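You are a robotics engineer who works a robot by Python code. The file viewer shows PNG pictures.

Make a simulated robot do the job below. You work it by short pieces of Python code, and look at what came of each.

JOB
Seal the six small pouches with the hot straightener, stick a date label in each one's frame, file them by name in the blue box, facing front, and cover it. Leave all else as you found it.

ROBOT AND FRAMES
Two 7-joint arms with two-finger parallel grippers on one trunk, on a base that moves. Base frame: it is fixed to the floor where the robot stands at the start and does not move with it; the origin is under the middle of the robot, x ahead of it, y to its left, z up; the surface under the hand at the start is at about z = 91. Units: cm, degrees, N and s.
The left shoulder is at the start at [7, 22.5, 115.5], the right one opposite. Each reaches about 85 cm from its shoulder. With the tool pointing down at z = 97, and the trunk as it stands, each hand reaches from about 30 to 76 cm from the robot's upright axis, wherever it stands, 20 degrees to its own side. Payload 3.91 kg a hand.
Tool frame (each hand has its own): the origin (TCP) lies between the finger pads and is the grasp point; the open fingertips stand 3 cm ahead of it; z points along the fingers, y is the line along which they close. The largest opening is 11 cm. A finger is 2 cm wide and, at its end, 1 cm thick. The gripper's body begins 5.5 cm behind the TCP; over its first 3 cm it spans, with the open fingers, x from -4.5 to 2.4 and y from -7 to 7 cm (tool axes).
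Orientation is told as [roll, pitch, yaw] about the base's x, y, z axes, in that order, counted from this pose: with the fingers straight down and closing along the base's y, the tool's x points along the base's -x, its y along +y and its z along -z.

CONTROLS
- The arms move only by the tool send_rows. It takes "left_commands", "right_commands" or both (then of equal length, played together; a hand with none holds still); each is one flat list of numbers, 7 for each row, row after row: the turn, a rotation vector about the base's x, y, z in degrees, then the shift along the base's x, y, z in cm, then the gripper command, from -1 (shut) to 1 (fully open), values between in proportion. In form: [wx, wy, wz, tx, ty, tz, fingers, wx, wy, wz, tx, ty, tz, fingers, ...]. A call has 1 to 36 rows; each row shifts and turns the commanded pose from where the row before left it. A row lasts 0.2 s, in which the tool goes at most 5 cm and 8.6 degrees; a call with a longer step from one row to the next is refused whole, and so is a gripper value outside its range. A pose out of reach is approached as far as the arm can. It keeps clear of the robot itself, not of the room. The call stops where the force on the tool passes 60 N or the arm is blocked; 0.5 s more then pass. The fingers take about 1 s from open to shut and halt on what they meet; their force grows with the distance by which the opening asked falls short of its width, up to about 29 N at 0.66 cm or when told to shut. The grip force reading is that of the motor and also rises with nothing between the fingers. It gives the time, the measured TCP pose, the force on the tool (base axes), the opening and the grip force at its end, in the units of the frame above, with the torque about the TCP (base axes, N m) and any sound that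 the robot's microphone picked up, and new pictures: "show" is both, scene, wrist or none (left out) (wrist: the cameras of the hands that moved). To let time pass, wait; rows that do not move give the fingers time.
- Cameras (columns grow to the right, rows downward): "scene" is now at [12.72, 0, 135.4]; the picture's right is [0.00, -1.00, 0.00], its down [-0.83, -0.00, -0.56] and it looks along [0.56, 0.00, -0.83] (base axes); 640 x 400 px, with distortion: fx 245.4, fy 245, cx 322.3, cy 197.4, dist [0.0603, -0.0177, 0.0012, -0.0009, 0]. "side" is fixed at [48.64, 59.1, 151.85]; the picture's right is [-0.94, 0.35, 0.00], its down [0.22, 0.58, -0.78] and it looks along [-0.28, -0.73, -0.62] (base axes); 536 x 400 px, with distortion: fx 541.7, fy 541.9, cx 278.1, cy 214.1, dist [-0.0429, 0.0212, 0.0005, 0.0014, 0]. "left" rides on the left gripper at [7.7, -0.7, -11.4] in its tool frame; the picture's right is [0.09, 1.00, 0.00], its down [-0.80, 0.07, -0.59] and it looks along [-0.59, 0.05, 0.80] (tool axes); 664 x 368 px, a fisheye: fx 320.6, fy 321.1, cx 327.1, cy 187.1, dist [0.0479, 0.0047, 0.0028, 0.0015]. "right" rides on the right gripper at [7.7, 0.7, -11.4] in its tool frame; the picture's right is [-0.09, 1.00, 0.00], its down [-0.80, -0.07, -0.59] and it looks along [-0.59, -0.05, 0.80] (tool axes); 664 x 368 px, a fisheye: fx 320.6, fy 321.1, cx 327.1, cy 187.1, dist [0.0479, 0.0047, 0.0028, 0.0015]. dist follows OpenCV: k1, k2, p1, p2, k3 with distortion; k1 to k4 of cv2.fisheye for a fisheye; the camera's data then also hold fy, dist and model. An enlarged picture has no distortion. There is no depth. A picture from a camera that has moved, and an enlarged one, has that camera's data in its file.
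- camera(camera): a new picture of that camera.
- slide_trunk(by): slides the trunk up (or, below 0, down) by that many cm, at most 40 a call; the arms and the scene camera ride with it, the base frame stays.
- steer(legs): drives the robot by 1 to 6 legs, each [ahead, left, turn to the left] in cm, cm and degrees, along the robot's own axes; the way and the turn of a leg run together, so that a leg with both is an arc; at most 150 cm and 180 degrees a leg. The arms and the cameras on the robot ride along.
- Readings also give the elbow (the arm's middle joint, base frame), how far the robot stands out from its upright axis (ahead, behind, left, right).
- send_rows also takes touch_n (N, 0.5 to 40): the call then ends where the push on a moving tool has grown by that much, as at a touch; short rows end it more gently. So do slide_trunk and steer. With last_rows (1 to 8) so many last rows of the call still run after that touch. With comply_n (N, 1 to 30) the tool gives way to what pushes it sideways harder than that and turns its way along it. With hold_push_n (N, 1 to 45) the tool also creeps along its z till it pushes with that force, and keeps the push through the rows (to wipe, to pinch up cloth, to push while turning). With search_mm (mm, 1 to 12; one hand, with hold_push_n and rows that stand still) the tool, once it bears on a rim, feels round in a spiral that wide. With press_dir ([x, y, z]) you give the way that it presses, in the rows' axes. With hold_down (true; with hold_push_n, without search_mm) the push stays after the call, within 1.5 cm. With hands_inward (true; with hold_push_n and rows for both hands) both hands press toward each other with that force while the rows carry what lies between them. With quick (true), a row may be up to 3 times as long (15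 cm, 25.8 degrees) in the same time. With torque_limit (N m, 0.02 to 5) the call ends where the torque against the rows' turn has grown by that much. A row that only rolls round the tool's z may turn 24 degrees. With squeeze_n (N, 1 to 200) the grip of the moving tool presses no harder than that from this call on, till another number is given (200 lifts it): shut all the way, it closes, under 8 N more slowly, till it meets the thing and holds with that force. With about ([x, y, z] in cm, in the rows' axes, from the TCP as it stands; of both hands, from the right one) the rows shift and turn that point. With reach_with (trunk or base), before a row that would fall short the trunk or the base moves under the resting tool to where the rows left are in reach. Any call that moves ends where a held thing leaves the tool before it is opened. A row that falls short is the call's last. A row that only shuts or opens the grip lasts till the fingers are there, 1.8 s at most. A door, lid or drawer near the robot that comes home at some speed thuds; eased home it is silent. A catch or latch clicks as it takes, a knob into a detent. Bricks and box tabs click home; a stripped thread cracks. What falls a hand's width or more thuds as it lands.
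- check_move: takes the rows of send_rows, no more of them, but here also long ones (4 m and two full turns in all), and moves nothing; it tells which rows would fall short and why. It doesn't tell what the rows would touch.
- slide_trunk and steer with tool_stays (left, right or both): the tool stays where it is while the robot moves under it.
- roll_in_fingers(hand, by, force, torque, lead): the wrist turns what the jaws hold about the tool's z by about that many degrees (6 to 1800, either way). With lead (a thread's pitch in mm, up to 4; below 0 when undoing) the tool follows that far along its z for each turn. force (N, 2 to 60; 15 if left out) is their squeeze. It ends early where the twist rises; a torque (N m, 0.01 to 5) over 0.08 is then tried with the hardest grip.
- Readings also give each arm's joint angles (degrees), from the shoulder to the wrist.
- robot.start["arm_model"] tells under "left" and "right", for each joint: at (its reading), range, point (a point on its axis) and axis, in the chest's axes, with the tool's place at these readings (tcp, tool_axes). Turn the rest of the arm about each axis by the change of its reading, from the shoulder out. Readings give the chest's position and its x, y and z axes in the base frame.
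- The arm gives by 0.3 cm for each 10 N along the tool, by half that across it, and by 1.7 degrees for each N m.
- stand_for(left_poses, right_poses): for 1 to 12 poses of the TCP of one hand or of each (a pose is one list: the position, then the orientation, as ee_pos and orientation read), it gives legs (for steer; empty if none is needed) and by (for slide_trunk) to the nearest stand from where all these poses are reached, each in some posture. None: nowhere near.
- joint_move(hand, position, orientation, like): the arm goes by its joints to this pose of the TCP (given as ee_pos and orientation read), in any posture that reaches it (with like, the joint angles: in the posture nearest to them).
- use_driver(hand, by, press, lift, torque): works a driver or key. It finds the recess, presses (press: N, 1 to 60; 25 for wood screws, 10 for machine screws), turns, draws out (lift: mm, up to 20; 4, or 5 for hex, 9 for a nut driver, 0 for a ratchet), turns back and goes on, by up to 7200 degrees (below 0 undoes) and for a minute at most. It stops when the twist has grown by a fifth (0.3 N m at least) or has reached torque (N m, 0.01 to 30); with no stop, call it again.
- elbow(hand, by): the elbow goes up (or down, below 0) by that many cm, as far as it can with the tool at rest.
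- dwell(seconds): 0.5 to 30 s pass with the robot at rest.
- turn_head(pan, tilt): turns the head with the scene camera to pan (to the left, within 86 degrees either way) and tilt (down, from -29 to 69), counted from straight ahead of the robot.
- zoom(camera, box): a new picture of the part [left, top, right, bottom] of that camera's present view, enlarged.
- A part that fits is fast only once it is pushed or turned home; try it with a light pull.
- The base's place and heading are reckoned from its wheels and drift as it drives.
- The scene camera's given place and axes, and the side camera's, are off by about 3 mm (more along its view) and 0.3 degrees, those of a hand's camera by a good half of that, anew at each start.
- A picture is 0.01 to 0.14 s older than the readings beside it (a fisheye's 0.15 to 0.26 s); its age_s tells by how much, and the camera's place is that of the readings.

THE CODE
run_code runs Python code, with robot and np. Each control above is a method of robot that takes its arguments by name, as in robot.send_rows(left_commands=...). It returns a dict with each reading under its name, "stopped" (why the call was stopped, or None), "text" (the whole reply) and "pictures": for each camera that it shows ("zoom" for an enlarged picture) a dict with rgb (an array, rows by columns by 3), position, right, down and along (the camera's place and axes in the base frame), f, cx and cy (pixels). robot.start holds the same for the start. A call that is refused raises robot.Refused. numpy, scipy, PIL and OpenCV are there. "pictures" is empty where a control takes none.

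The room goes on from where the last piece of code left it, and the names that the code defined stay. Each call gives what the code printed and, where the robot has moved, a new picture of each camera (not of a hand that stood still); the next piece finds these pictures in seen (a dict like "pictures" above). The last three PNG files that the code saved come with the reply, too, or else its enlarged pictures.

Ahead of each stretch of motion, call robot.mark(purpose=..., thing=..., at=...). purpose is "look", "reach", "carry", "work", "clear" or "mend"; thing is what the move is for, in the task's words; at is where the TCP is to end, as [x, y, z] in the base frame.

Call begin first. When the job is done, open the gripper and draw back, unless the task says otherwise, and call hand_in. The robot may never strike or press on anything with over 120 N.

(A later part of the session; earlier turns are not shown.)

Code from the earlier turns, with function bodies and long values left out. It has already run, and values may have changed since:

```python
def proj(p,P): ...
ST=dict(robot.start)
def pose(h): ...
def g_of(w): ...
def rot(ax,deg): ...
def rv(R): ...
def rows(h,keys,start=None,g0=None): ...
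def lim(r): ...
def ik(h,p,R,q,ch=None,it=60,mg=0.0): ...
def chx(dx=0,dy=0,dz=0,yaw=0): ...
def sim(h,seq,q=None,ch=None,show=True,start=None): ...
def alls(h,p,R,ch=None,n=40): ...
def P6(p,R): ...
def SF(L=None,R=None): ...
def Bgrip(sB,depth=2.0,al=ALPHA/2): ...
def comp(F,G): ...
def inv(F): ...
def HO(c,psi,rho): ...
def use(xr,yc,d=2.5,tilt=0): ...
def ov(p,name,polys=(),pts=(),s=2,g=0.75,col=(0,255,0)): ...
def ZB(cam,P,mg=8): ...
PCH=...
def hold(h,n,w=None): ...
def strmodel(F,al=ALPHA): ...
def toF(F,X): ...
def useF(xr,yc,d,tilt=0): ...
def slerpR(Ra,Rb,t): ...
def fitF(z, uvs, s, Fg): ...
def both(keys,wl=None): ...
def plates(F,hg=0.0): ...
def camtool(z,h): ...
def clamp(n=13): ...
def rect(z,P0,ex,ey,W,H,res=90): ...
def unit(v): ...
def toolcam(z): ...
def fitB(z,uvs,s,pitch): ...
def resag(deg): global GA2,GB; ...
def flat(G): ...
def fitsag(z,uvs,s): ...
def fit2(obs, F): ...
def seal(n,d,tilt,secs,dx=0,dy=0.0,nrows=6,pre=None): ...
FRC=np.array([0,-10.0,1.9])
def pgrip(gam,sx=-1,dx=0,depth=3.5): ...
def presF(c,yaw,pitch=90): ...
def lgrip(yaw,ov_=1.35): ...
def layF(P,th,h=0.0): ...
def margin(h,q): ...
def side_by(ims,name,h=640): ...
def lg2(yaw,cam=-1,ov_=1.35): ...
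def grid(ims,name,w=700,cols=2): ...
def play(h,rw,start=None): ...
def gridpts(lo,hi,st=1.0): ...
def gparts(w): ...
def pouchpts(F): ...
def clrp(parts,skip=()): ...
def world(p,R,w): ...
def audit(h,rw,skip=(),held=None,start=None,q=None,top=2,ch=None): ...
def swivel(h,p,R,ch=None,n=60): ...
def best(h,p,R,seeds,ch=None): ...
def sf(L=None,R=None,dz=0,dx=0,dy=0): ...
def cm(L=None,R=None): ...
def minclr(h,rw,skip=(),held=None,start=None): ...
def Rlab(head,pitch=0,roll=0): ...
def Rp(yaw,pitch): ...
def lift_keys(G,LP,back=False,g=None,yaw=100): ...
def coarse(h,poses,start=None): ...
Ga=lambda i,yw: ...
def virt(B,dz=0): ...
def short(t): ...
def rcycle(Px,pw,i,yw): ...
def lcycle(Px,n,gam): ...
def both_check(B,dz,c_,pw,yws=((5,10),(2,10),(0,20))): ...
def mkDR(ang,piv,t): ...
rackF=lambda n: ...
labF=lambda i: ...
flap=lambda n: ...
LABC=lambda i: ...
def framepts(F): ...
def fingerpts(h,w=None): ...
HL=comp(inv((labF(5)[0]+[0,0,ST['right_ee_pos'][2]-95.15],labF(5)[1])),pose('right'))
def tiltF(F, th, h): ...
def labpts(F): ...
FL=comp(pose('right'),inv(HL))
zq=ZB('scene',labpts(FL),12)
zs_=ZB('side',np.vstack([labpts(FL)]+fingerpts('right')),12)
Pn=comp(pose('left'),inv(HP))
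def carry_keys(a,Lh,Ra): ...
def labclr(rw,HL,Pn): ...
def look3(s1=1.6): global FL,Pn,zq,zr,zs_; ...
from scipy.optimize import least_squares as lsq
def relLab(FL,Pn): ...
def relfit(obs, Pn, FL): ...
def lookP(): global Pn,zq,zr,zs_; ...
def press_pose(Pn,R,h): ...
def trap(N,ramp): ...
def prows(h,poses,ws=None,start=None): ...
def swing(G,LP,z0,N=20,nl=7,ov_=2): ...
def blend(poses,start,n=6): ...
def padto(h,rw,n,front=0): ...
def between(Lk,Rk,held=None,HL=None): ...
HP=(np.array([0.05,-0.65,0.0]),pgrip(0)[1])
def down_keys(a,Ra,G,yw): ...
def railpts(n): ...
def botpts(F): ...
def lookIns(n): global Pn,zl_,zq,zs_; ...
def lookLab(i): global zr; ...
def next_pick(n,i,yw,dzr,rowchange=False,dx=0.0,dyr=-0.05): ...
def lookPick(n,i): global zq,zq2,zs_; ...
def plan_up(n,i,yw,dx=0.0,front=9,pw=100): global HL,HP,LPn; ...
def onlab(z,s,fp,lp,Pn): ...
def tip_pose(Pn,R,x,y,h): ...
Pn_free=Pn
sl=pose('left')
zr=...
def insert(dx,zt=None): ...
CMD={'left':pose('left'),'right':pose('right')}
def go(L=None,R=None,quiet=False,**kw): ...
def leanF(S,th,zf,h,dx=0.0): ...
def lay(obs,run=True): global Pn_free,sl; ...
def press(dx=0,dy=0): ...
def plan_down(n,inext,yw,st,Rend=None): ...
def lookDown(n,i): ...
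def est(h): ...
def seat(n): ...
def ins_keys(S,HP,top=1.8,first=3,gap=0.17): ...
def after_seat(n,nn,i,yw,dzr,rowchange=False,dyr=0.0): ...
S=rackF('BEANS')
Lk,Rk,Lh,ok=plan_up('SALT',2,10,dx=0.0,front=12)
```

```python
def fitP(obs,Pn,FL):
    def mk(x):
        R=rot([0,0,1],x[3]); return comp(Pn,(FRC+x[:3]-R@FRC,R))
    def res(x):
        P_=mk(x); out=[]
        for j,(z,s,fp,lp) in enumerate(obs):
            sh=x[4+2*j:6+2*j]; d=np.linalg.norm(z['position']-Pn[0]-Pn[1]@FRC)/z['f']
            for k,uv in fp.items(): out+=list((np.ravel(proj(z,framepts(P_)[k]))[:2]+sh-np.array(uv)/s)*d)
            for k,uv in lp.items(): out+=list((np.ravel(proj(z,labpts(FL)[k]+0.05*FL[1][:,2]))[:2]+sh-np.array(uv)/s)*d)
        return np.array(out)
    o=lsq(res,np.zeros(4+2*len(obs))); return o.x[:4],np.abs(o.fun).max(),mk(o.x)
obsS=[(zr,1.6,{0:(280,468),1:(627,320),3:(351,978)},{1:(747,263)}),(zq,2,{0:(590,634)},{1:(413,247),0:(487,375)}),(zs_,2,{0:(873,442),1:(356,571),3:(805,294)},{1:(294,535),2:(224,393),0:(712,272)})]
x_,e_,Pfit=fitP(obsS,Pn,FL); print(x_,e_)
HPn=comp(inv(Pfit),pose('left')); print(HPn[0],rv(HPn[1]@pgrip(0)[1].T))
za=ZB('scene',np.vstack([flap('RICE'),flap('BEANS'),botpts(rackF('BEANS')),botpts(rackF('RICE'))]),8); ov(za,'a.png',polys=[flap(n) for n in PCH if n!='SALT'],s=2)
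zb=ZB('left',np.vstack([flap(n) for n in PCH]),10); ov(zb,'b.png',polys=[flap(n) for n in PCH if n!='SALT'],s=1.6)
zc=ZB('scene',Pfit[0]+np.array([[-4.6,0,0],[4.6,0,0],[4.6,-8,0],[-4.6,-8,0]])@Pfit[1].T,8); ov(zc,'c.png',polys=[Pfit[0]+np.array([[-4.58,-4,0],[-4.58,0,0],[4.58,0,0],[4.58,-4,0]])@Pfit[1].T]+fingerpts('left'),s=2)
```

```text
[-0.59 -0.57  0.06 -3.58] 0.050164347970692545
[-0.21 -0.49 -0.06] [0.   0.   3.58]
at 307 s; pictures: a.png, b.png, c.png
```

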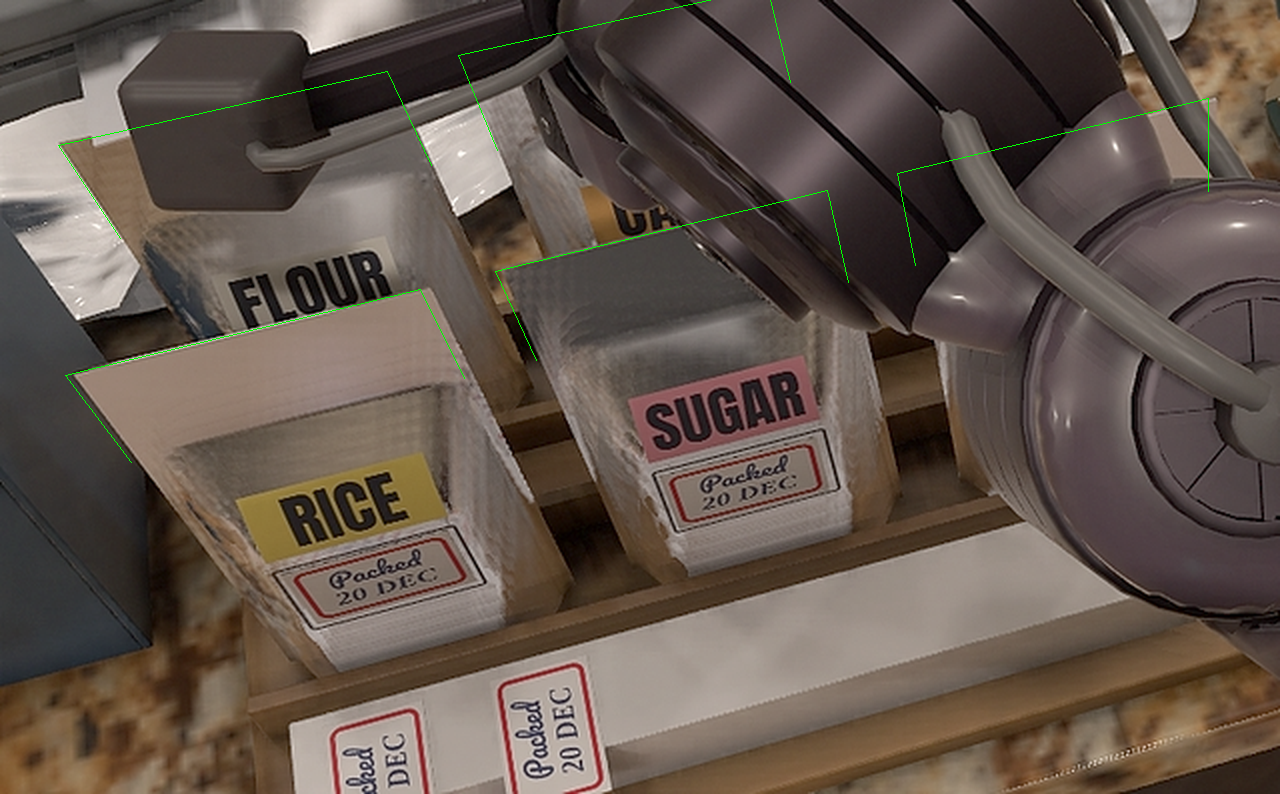

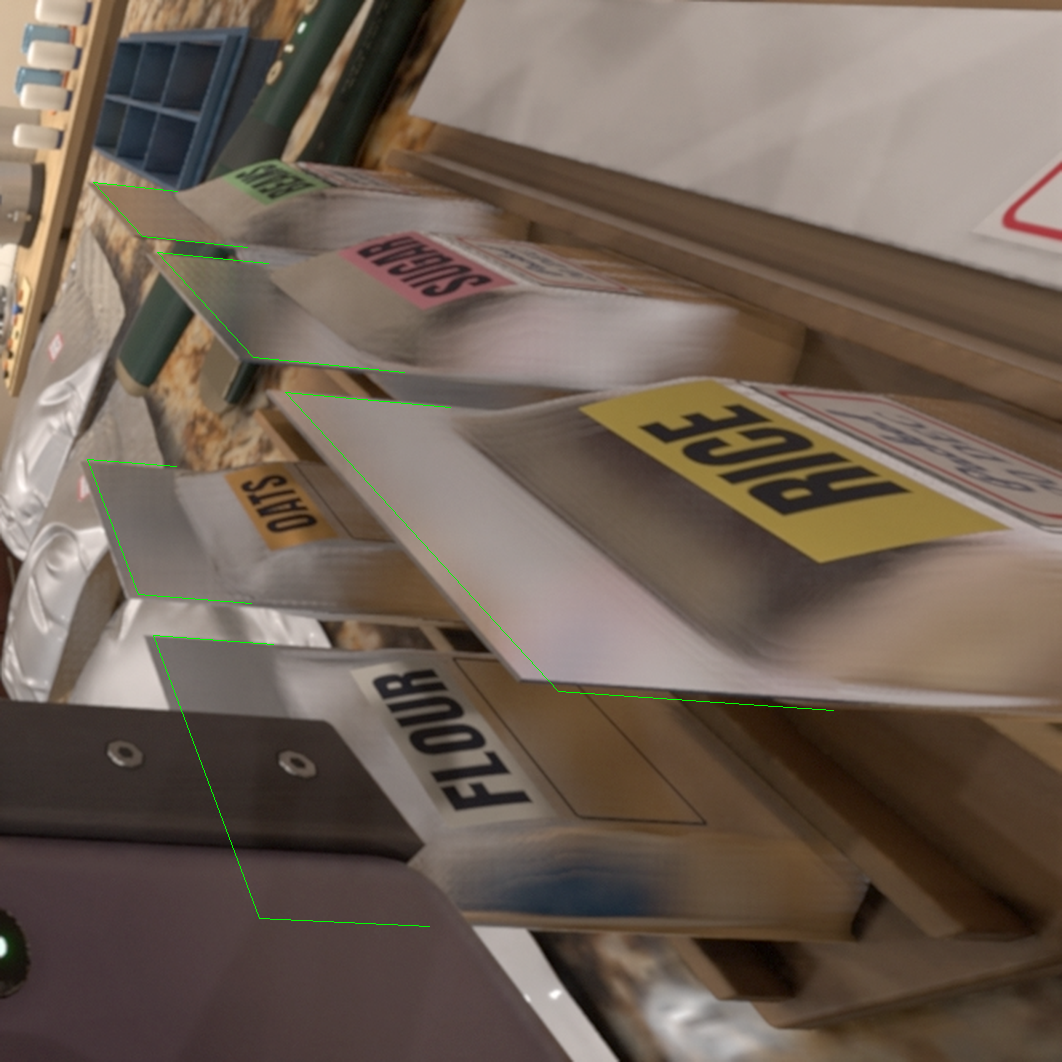

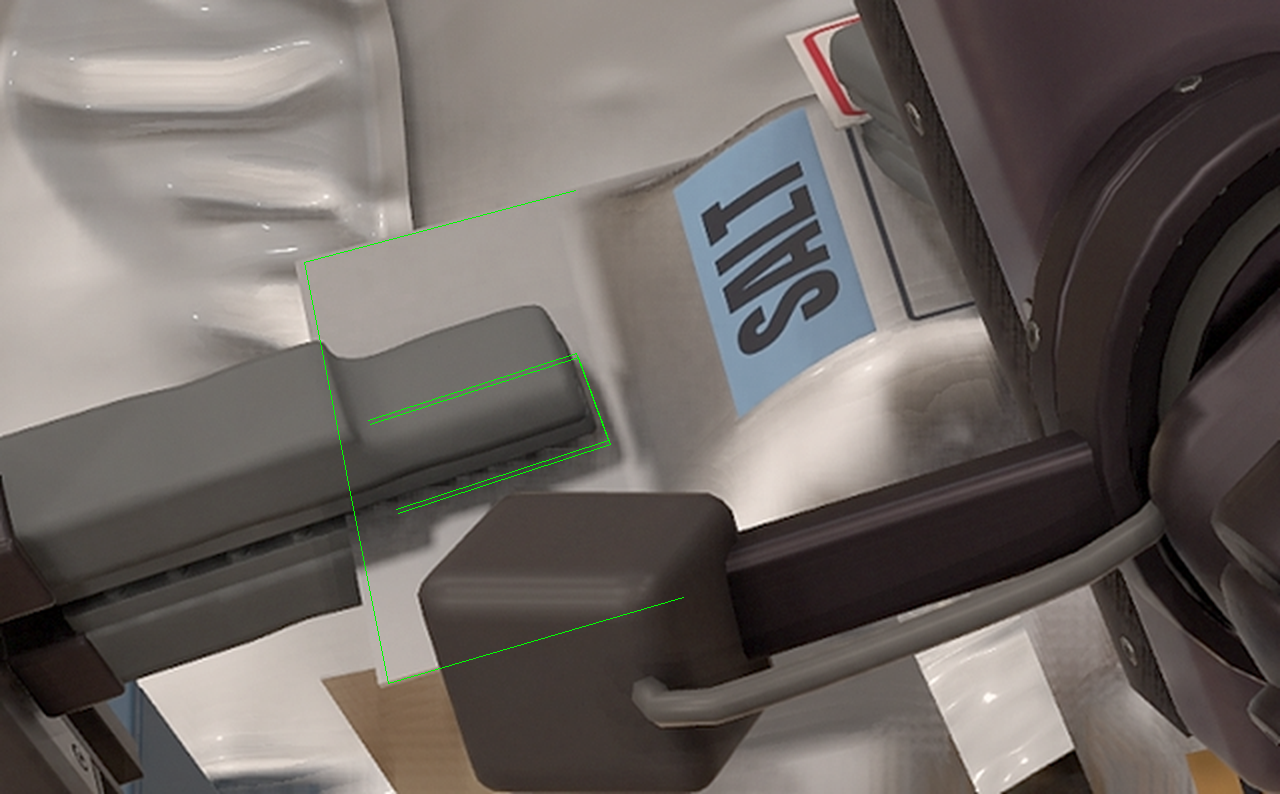

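```python
def lay2(obs,run=True):
    global sl,Pn_free,HP,Pn
    x_,e,Pf=fitP(obs,Pn,FL); print('fit',x_,round(e,3))
    H=comp(inv(Pf),pose('left')); HP=(H[0]*[1,1,0],H[1])
    far,rr=relLab(FL,Pf)
    Ft=layF(Pf,20,-0.14); Ft=(Ft[0]+Pf[1]@[0.01,0.04,0],Ft[1]); tg,Rt=comp(Ft,HL)
    pr,Rr=pose('right'); mv=(tg-pr)@Pf[1]; print('far',far,rr,'move',mv)
    upv=Ft[1][:,2]; back=-Pf[1][:,0]; n_=Pf[1][:,2]; a=tg+0.55*upv
    A=rows('right',[(2 if np.abs(mv[:2]).max()<0.35 else 3,tg+0.5*n_,Rt,None),(2,tg,Rt,None)])
    Z=lambda g:np.array([[0,0,0,0,0,0,g]])
    B=rows('right',[(2,a,Rt,0.9),(5,a+1.85*back+0.1*n_,Rt,0.9),(3,a+1.5*back+0.5*n_,Rt,0.0)],start=(tg,Rt),g0=g_of(0.9))
    Rk=np.vstack([A,Z(-1.0),Z(-1.0),Z(g_of(0.9)),B])
    if run and e<0.12 and np.abs(mv[:2]).max()<1.5 and cm(None,Rk).startswith('every'):
        robot.mark(purpose='work',thing='date label',at=list(np.round(tg,1)))
        r=go(None,Rk); lookP(); sl=pose('left'); Pn_free=Pf
lay2(obsS)
```

```text
fit [-0.59 -0.57  0.06 -3.58] 0.05
far [3.17 0.6  0.8 ] [-0.66 19.81  4.02] move [-0.8  -0.12 -0.92]
t 311.5 stopped: None
  left [50.15, 13.73, 117.06] [-89.8, -0.1, 9.6] F [0.0, -0.3, -2.1] M [0.21, 0.06, -0.03] w 0.08 gf 29.0 q [54.6, 88.6, -85.7, 105.2, 20.3, 47.3, 166.7]
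  right [46.35, 3.59, 122.24] [69.9, 3.6, -74.3] F [-0.4, 0.0, 0.1] M [0.02, -0.02, -0.01] w 0.03 gf 22.8 q [32.3, 3.1, -59.5, 113.6, 15.5, -65.0, 113.5]
  > right joints allow a turn about the tool's z of: [40.0, -320.0]
    right meas-cmd [ 0.06  0.09 -0.01] [-0.2  0.4  0.1]
at 312 s; pictures: scene, right, side, a.png, b.png, c.png
```

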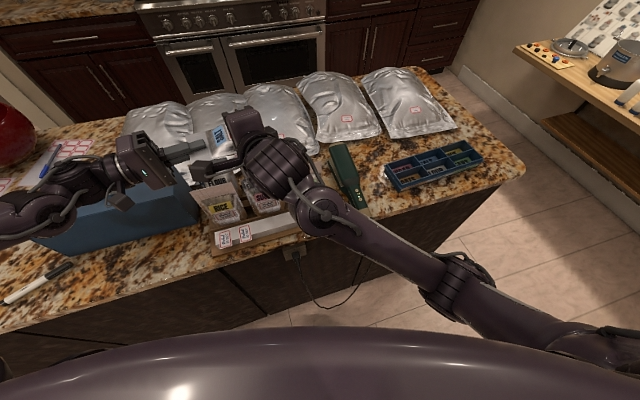

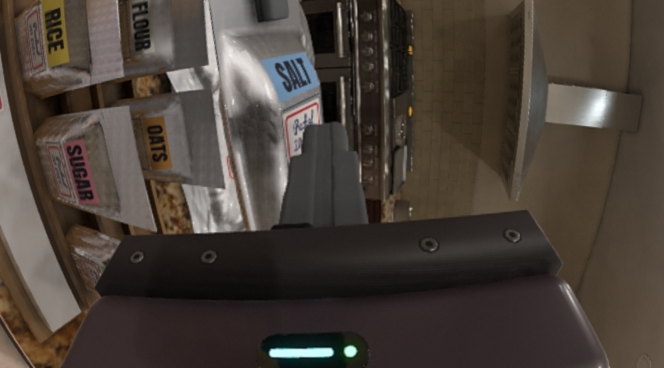

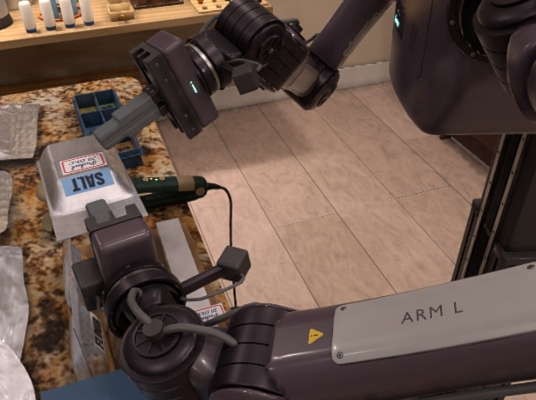

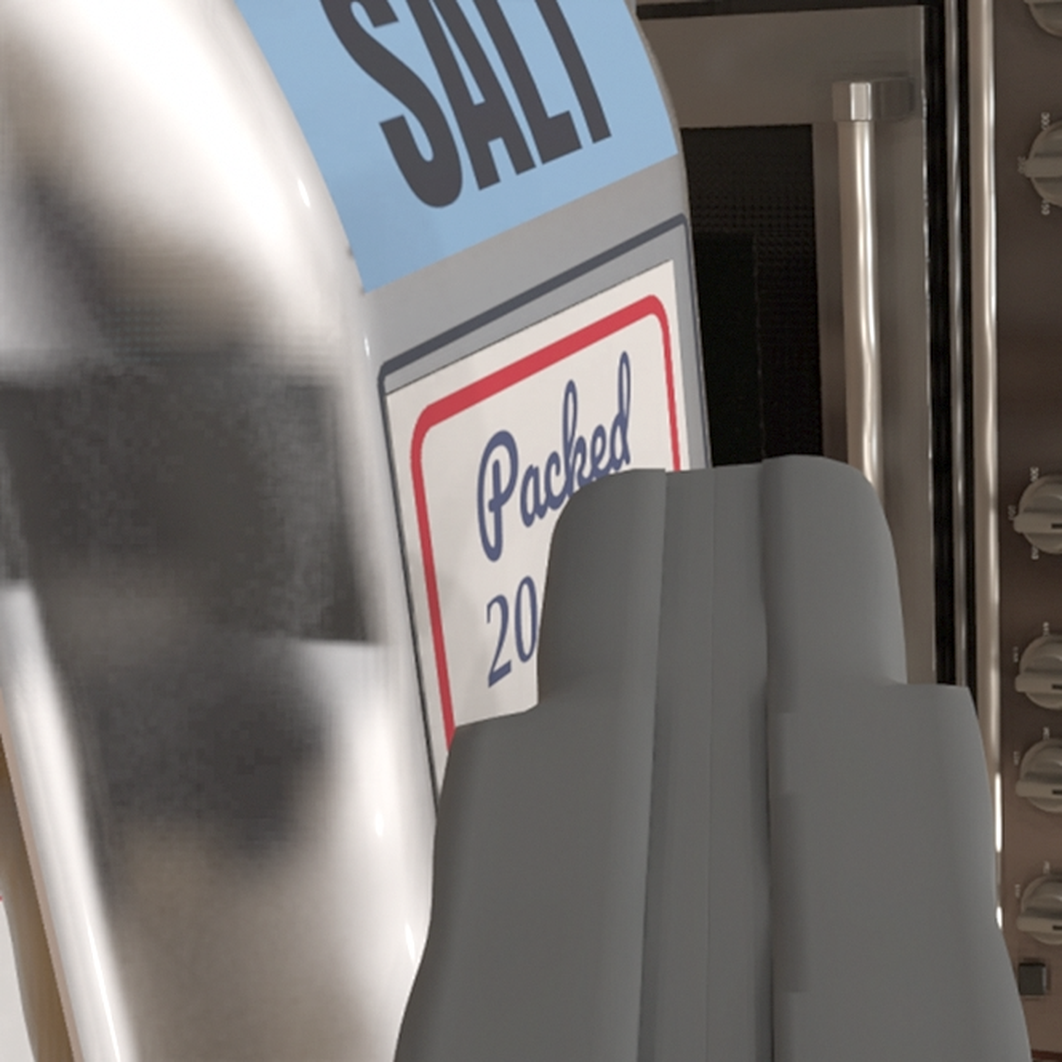

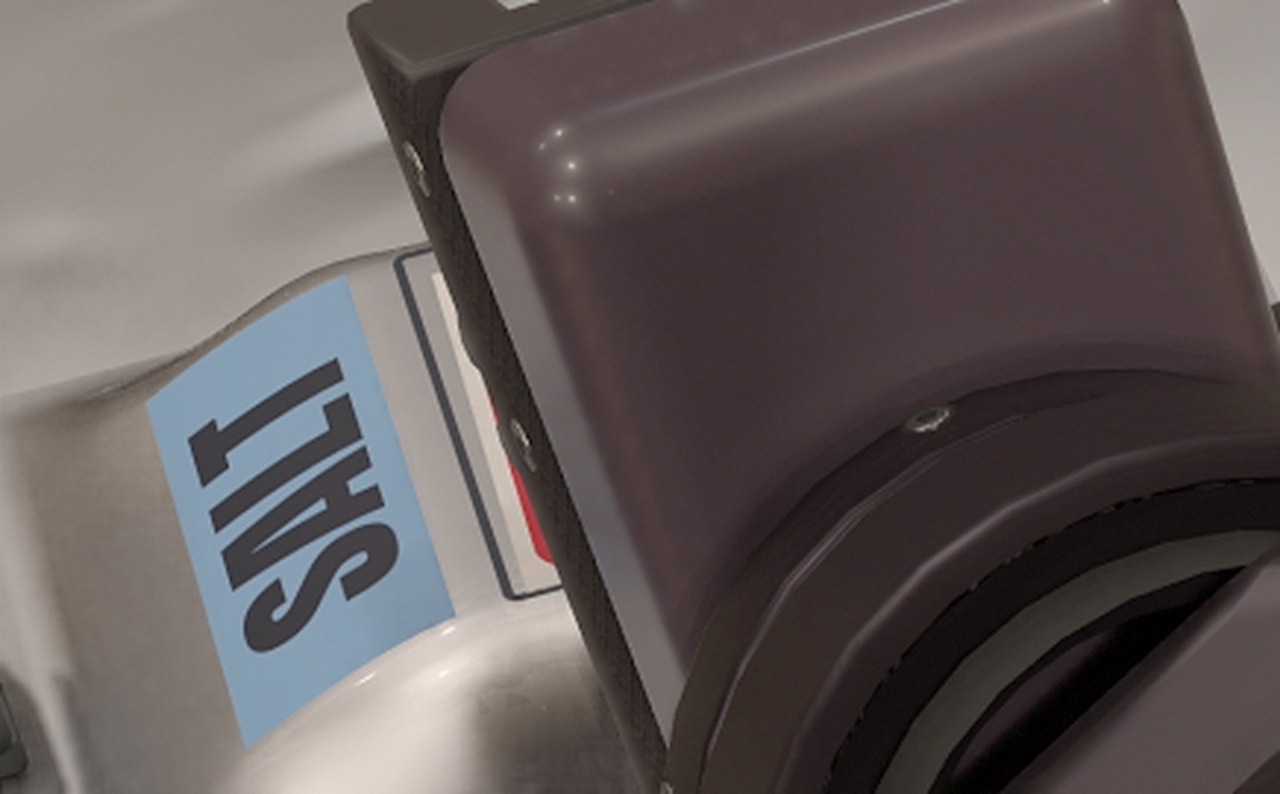

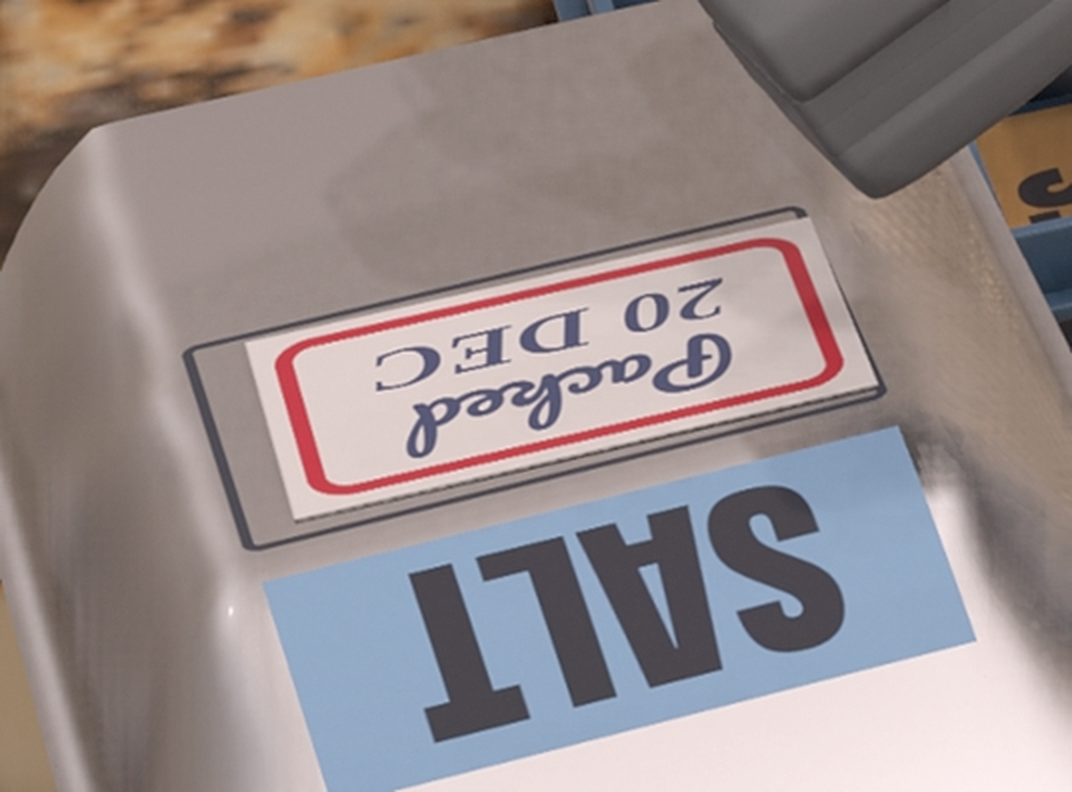

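```python
def stroke(dx,dy,h=-0.12):
    pr,Rr=pose('right'); Pf=Pn_free
    Rk=rows('right',[(3,tip_pose(Pf,Rr,-0.35-dx,-dy,0.5),Rr,None),(2,tip_pose(Pf,Rr,-dx,-dy,h),Rr,None),(2,tip_pose(Pf,Rr,0,0,h),Rr,None)])
    r=go(None,Rk); lookP(); return (tip_pose(Pf,Rr,0,0,h),Rr)
st=stroke(0.3,0.0)
```

```text
t 313.3 stopped: None
  left [50.16, 13.73, 117.05] [-89.6, 0.0, 9.8] F [1.3, 0.1, -1.9] M [0.36, 0.07, 0.11] w 0.08 gf 29.2 q [54.6, 88.7, -85.7, 105.4, 20.0, 47.0, 166.6]
  right [48.96, 3.37, 120.88] [70.0, 3.3, -74.3] F [-0.9, 0.6, 0.0] M [0.01, -0.01, -0.03] w 0.03 gf 23.3 q [31.7, 1.2, -56.4, 108.0, 10.7, -60.6, 115.0]
  > right joints allow a turn about the tool's z of: [30.0, -300.0]
    right meas-cmd [-0.08 -0.07  0.08] [-0.5  0.3  0.1]
at 313 s; pictures: scene, right, side, a.png, b.png, c.png
```

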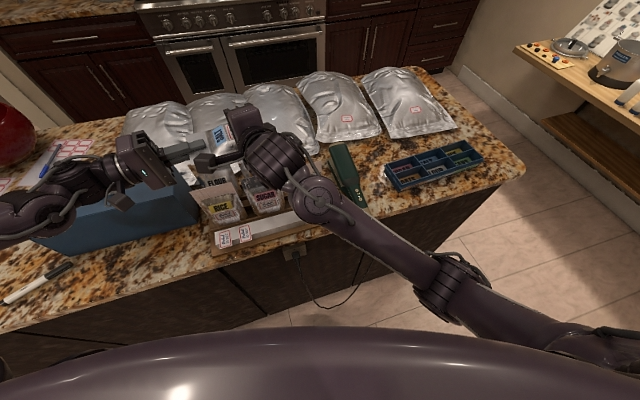

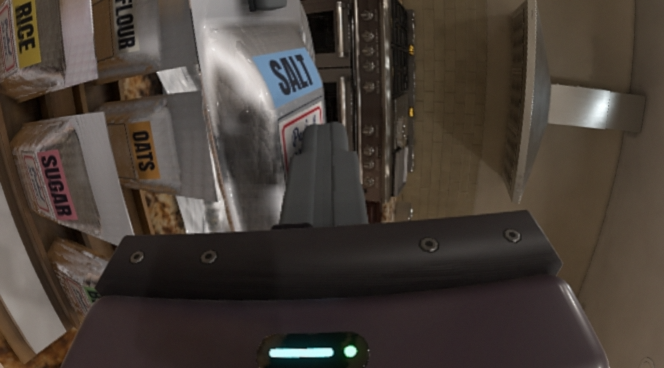

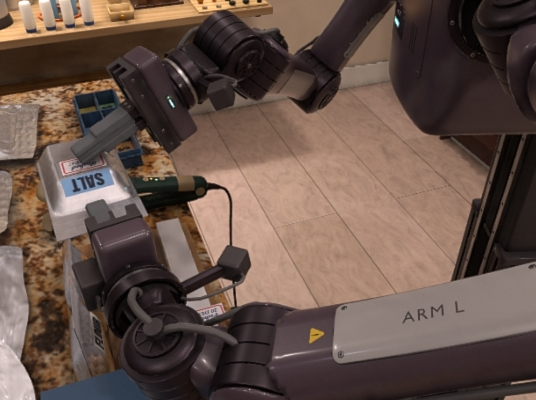

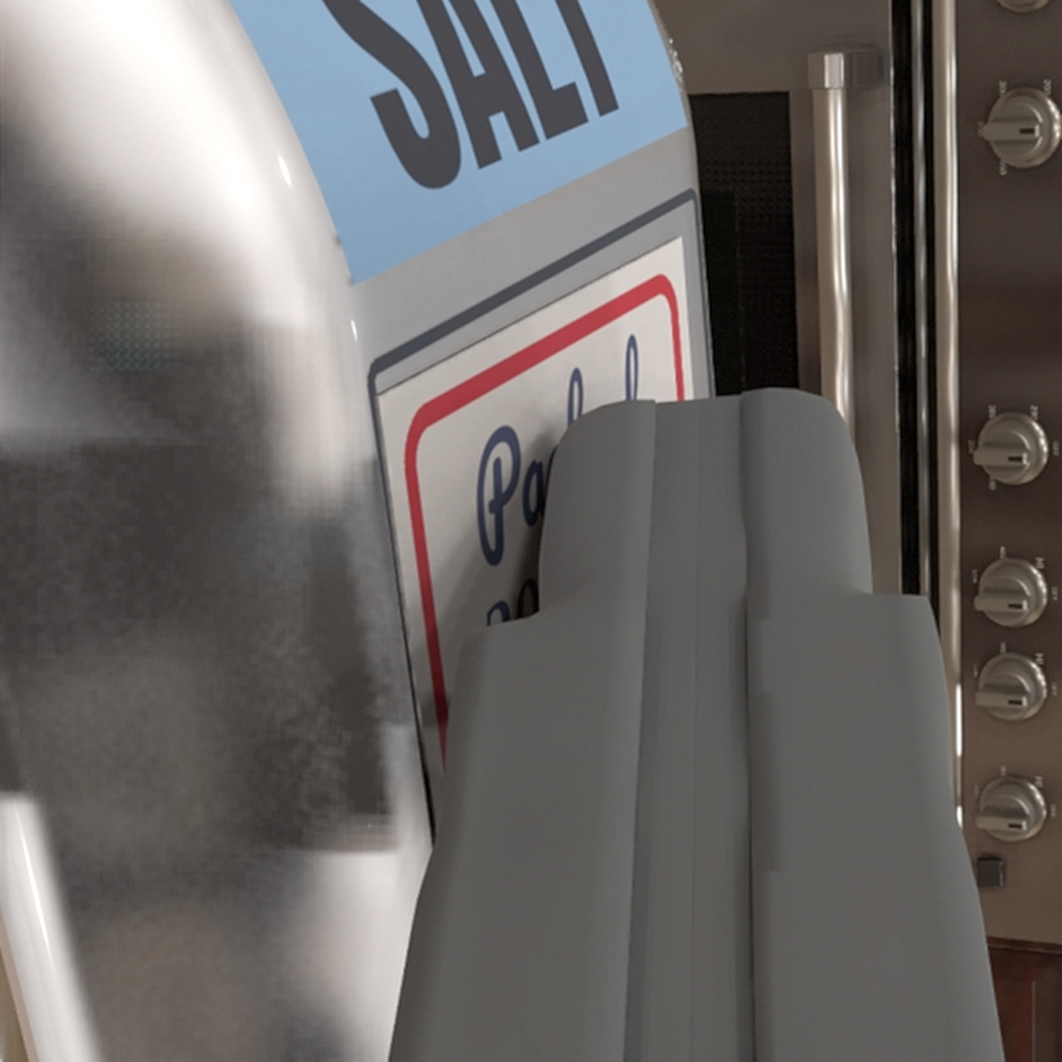

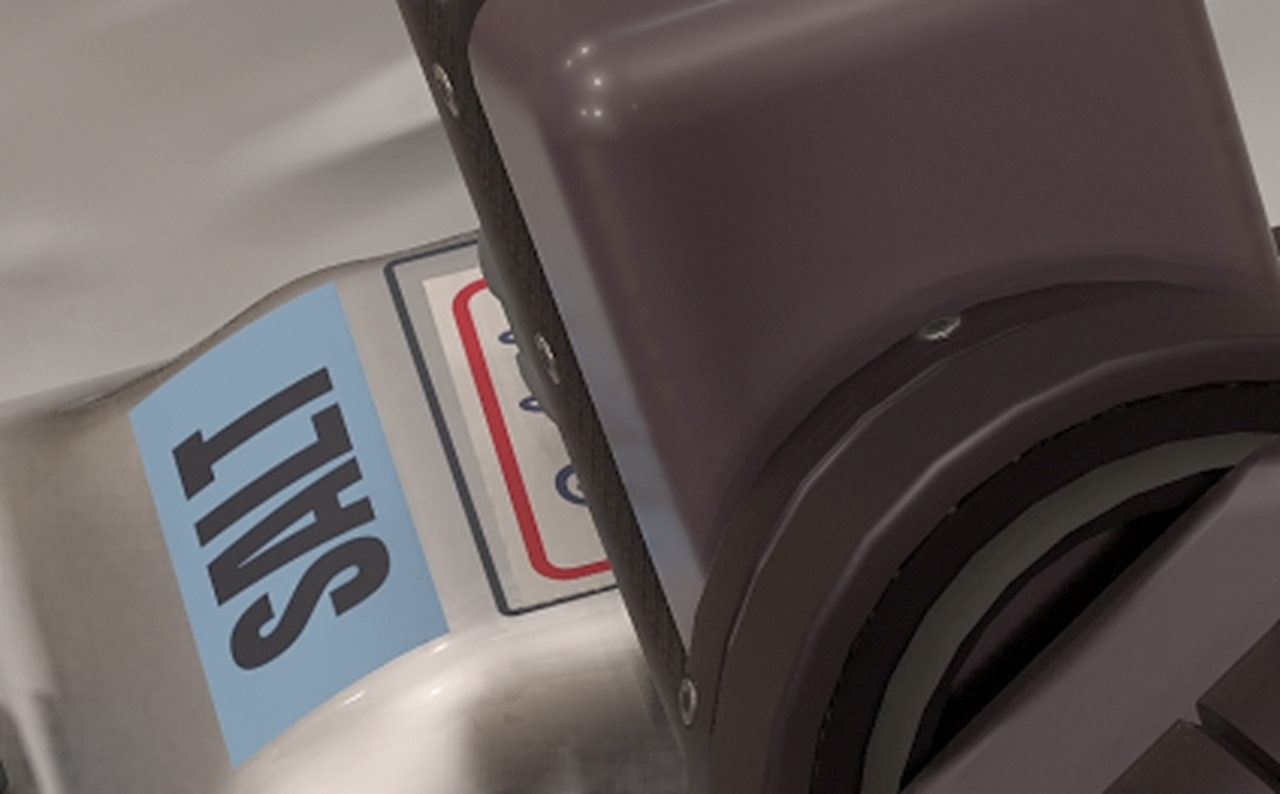

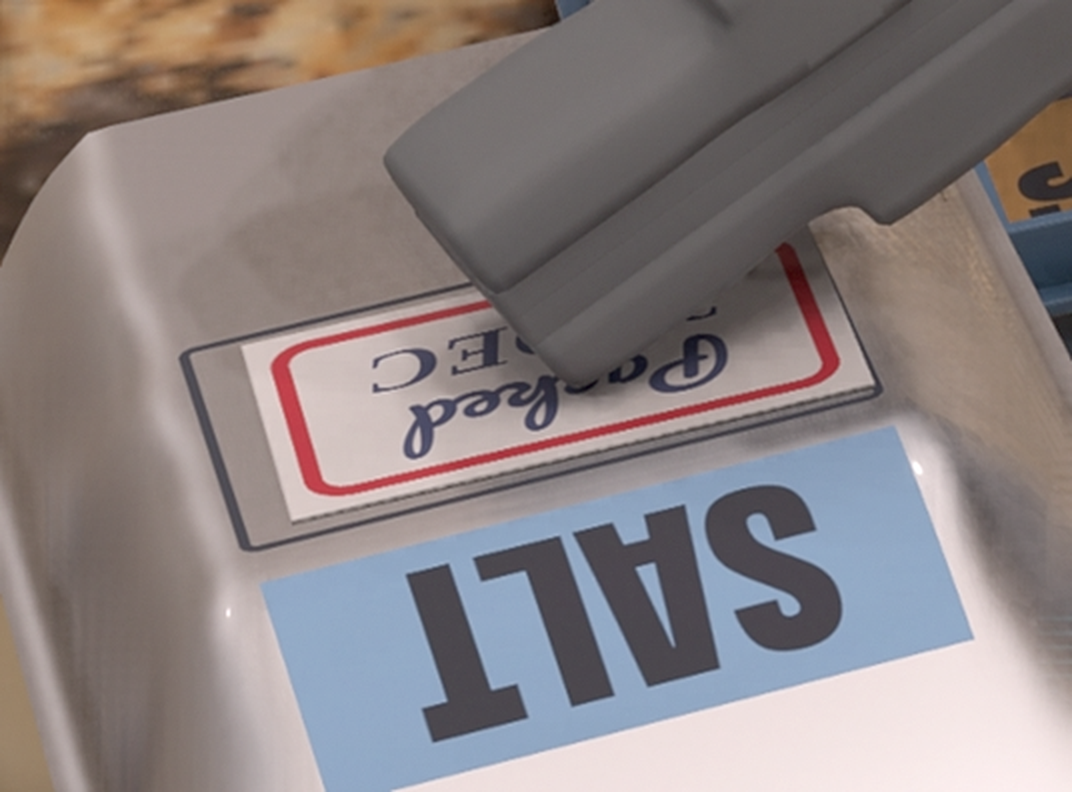

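```python
Rr=st[1]; Pf=Pn_free
Rk=rows('right',[(2,tip_pose(Pf,Rr,0.27,0,-0.08),Rr,None),(2,tip_pose(Pf,Rr,0.2,0,-0.7),Rr,None),(1,tip_pose(Pf,Rr,0.2,0,-0.7),Rr,None)],start=st)
r=go(None,Rk); st=(tip_pose(Pf,Rr,0.2,0,-0.7),Rr)
zchk=ZB('side',framepts(Pf),14)
def plan_down(n,inext,yw,st,Rend=None):
    Gs=comp(leanF(rackF(n),11,-0.5,2.6),HP)
    Lk=prows('left',blend(swing(Gs,sl,Gs[0][2],N=21)[::-1],sl),start=sl)
    a=st[0]+[0,0,0.75]
    if Rend is None:
        Gn=Ga(inext,yw); Gn=(Gn[0]+[0,0,-0.05],Gn[1]); Rk=rows('right',down_keys(a,st[1],Gn,yw),start=st)
    else: Rk=rows('right',Rend(a,st[1]),start=st)
    Lk=padto('left',Lk,0,front=5); N=max(len(Lk),len(Rk)); Rk=padto('right',Rk,N); Lk=padto('left',Lk,N)
    b=between(Lk,Rk,HP); cl=minclr('left',Lk,skip=[n,n+'f','rails'],held=HP); cr=minclr('right',Rk,skip=[n,n+'f']+['lab%d'%k for k in range(inext+1,6)]); t=cm(Lk,Rk)
    print(lim(Lk),lim(Rk)); print(b); print(cl[:4],cr[:2],short(t))
    return Lk,Rk,Gs,(t.startswith('every') and min(b[2:])>1.0 and cl[0][0]>0.9 and cr[0][0]>1.0 and lim(Lk)[1]<8.55)
Lk,Rk,Gs,ok=plan_down('SALT',1,15,st)
if ok and (ST['right_ft_force'][2]>3.5 or ST['left_moment'][0]>0.6):
    robot.mark(purpose='carry',thing='SALT pouch',at=list(np.round(comp(rackF('SALT'),HP)[0],1)))
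    r=go(Lk,Rk); lookDown('SALT',1)
else: ov(zchk,'a.png',s=2)
```

```text
t 314.5 stopped: None
  left [50.21, 13.95, 116.9] [-89.1, -0.1, 9.7] F [0.8, 1.1, -7.6] M [0.73, 0.12, -0.01] w 0.08 gf 28.6 q [54.8, 88.9, -85.6, 105.5, 18.9, 47.1, 166.1]
  right [49.29, 3.51, 120.46] [70.3, 3.4, -74.3] F [0.7, -1.5, 4.7] M [-0.03, -0.13, -0.02] w 0.03 gf 22.2 q [31.7, 1.4, -56.9, 107.4, 11.5, -59.7, 114.8]
  > right joints allow a turn about the tool's z of: [30.0, -300.0]
    right meas-cmd [0.05 0.04 0.24] [-0.3 -0.   0.1]
(31, np.float64(7.5), np.float64(3.0)) (31, np.float64(2.2), np.float64(3.4))
[1.2, 2.2, 2.1, 1.9, 1.7, 2.4, 3.5, 4.1, 4.6, 6.1, 8.2, 10.3, 12.3, 14.4, 16.3, 17.9, 19.1, 20.3, 21.1, 21.4, 21.9, 22.7, 23.7, 24.5, 24.6, 23.9, 22.9, 22.3, 21.8, 21.4, 21.3]
[(1.2, 'held', 'BEANSf', 16), (1.3, 'held', 'BEANSf', 17), (1.3, 'held', 'BEANSf', 19), (1.4, 'held', 'BEANSf', 18)] [(1.9, 'fing', 'lab1', 17), (2.0, 'fing', 'lab1', 18)] OK
t 321.7 stopped: None
  left [53.12, -8.32, 110.7] [10.8, -3.7, -90.5] F [-0.3, 0.6, -2.0] M [0.01, 0.04, 0.02] w 0.08 gf 29.4 q [111.8, 14.3, -120.1, 79.7, -64.2, 14.5, 84.0]
  right [32.62, 7.9, 95.25] [90.2, -0.3, -74.9] F [0.1, -0.6, 0.1] M [0.0, 0.01, 0.01] w 2.03 gf 0.0 q [20.6, 6.1, -108.0, 79.9, 69.8, -9.8, 116.2]
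  > left joints allow a turn about the tool's z of: [270.0, -100.0]
  > right joints allow a turn about the tool's z of: [100.0, -300.0]
    left meas-cmd [ 0.04  0.05 -0.06] [-0.1  0.5 -0.1]
    right meas-cmd [ 0.11 -0.17  0.14] [-0.5  0.2 -0.2]
bottom in slot frame [-0.07  3.22 -0.52] [10.78 -0.11  0.19]
at 322 s; pictures: scene, right, left, side, a.png, b.png, c.png
```

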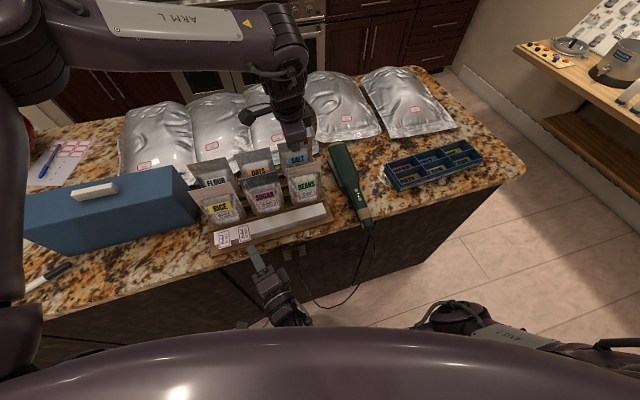

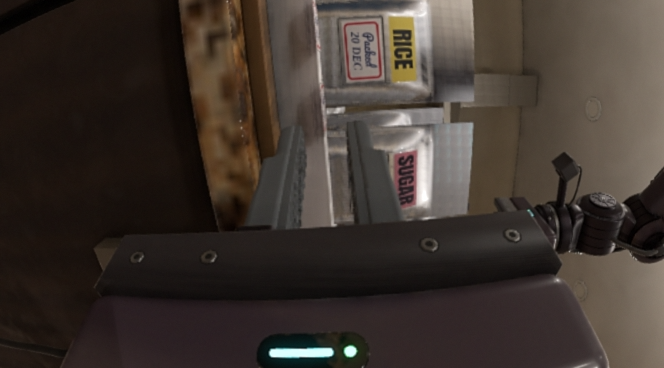

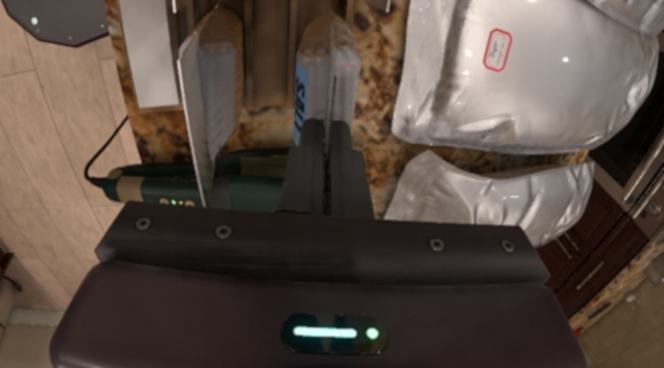

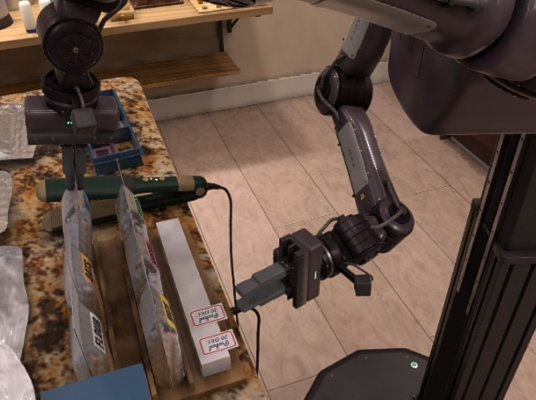

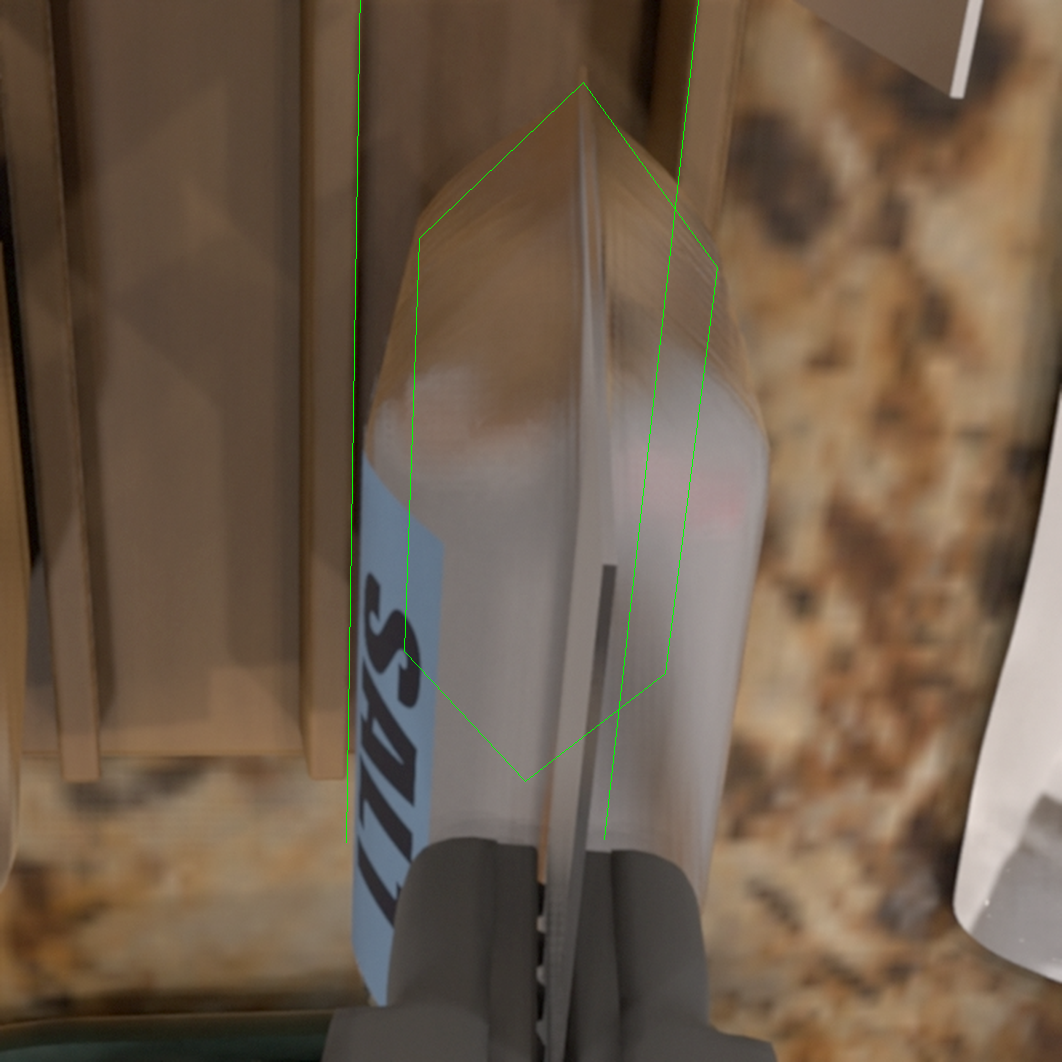

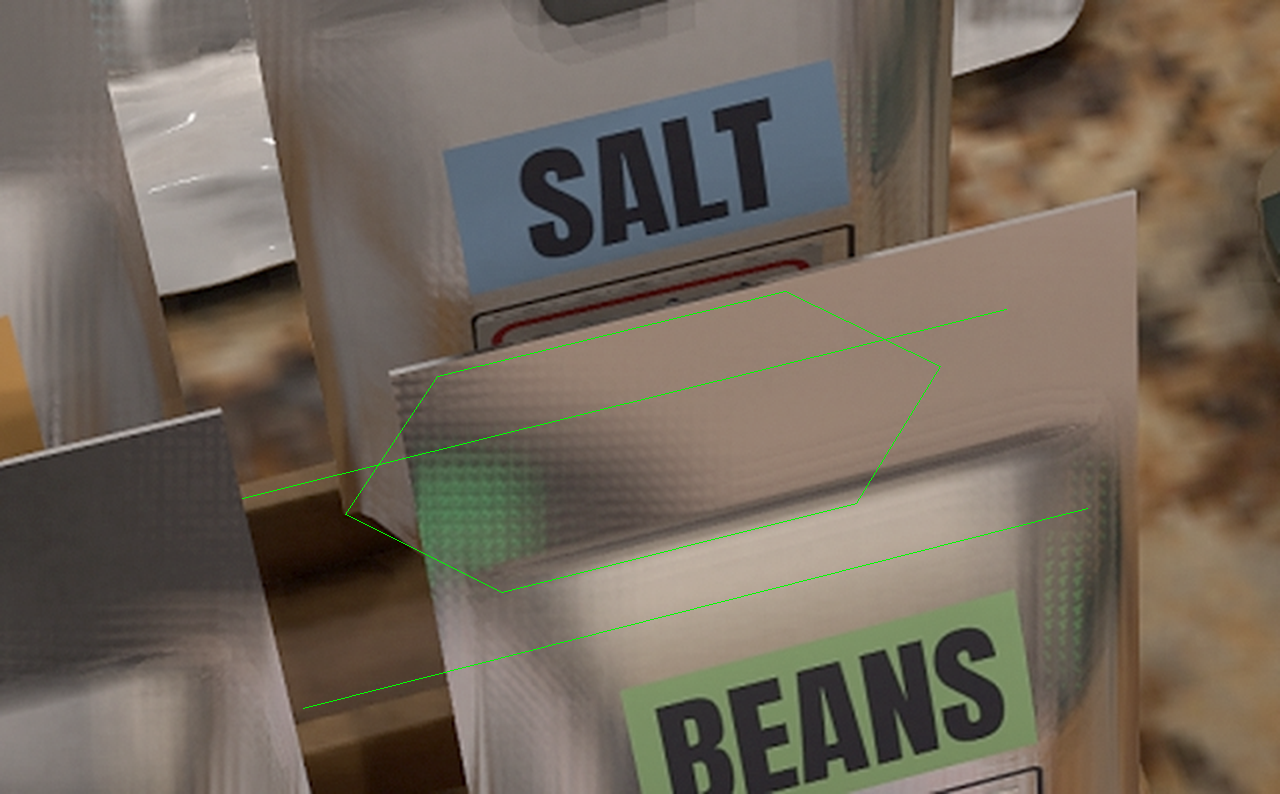

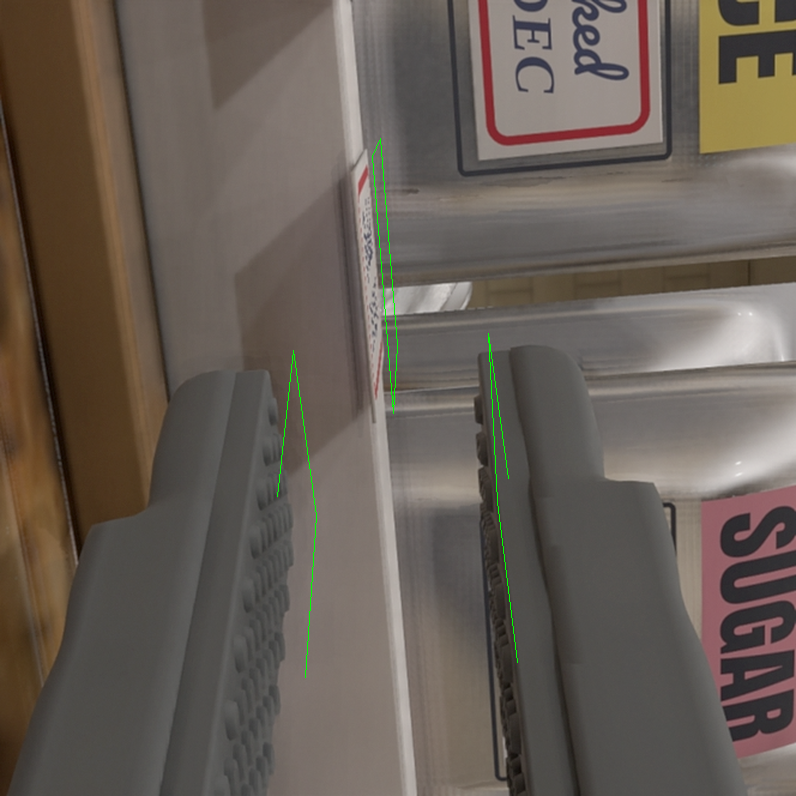

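```python
def next_pick(n,i,yw,dzr,rowchange=False,dx=0.0,dyr=0.0):
    pl,Rl=est('left'); G=comp(rackF(n),pgrip(0)); G=(G[0]+[dx,0,0.0],G[1])
    keys=[(4,(pl+G[0])/2+[0,0,1.2],slerpR(Rl,G[1],0.5),2.6),(4,G[0],G[1],2.0)]
    Lk=np.vstack([[[0,0,0,0,0,0,g_of(2.6)]],rows('left',keys,g0=g_of(2.6),start=(pl,Rl))])
    pr,Rr=est('right'); Gr=Ga(i,yw); tgt=np.array([Gr[0][0],Gr[0][1]+dyr,pose('right')[0][2]+dzr])
    Rk=rows('right',[(5,tgt,Gr[1],1.6)],start=(pr,Rr)); Rk=padto('right',Rk,len(Lk),front=len(Lk)-5)
    sh=np.array([[0,0,0,0,0,0,-1.0]])
    return np.vstack([Lk,sh,sh]),np.vstack([Rk,sh,sh]),G
Lk=rows('left',ins_keys(rackF('SALT'),HP,first=2),start=est('left'))
print(lim(Lk),short(cm(Lk,None)))
r=go(Lk,None,touch_n=5)
after_seat('SALT','OATS',1,15,-0.05)
```

```text
(8, np.float64(2.9), np.float64(1.0)) OK
t 324.7 stopped: None
  left [55.65, -8.61, 107.64] [0.0, -3.5, -89.8] F [0.0, -1.1, -1.1] M [0.04, -0.04, -0.02] w 0.08 gf 28.9 q [105.2, 7.0, -124.6, 59.2, -64.8, 30.4, 73.5]
  right [32.51, 8.11, 95.2] [90.2, -0.3, -74.9] F [0.6, -0.1, -0.3] M [0.02, 0.01, 0.02] w 2.03 gf 0.0 q [20.4, 5.9, -107.9, 79.2, 69.8, -9.6, 116.6]
  > left joints allow a turn about the tool's z of: [260.0, -110.0]
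    left meas-cmd [ 0.12 -0.15 -0.05] [ 0.   0.3 -0.2]
seat [ 0.18 -0.12 -0.1 ]
OK [24.4, 24.3, 23.5, 22.8, 21.8, 20.5, 19.1, 17.9, 17.3, 18.5, 18.5] [(0.0, 'fing', 'OATSf', 10), (0.9, 'fing', 'OATSf', 9), (1.0, 'fing', 'OATSf', 7), (1.0, 'fing', 'OATSf', 8), (1.1, 'fing', 'OATSf', 6), (1.1, 'fing', 'SALTf', 1), (1.1, 'fing', 'SALTf', 2), (1.1, 'fing', 'SALTf', 3)]
at 325 s; pictures: scene, left, side
```

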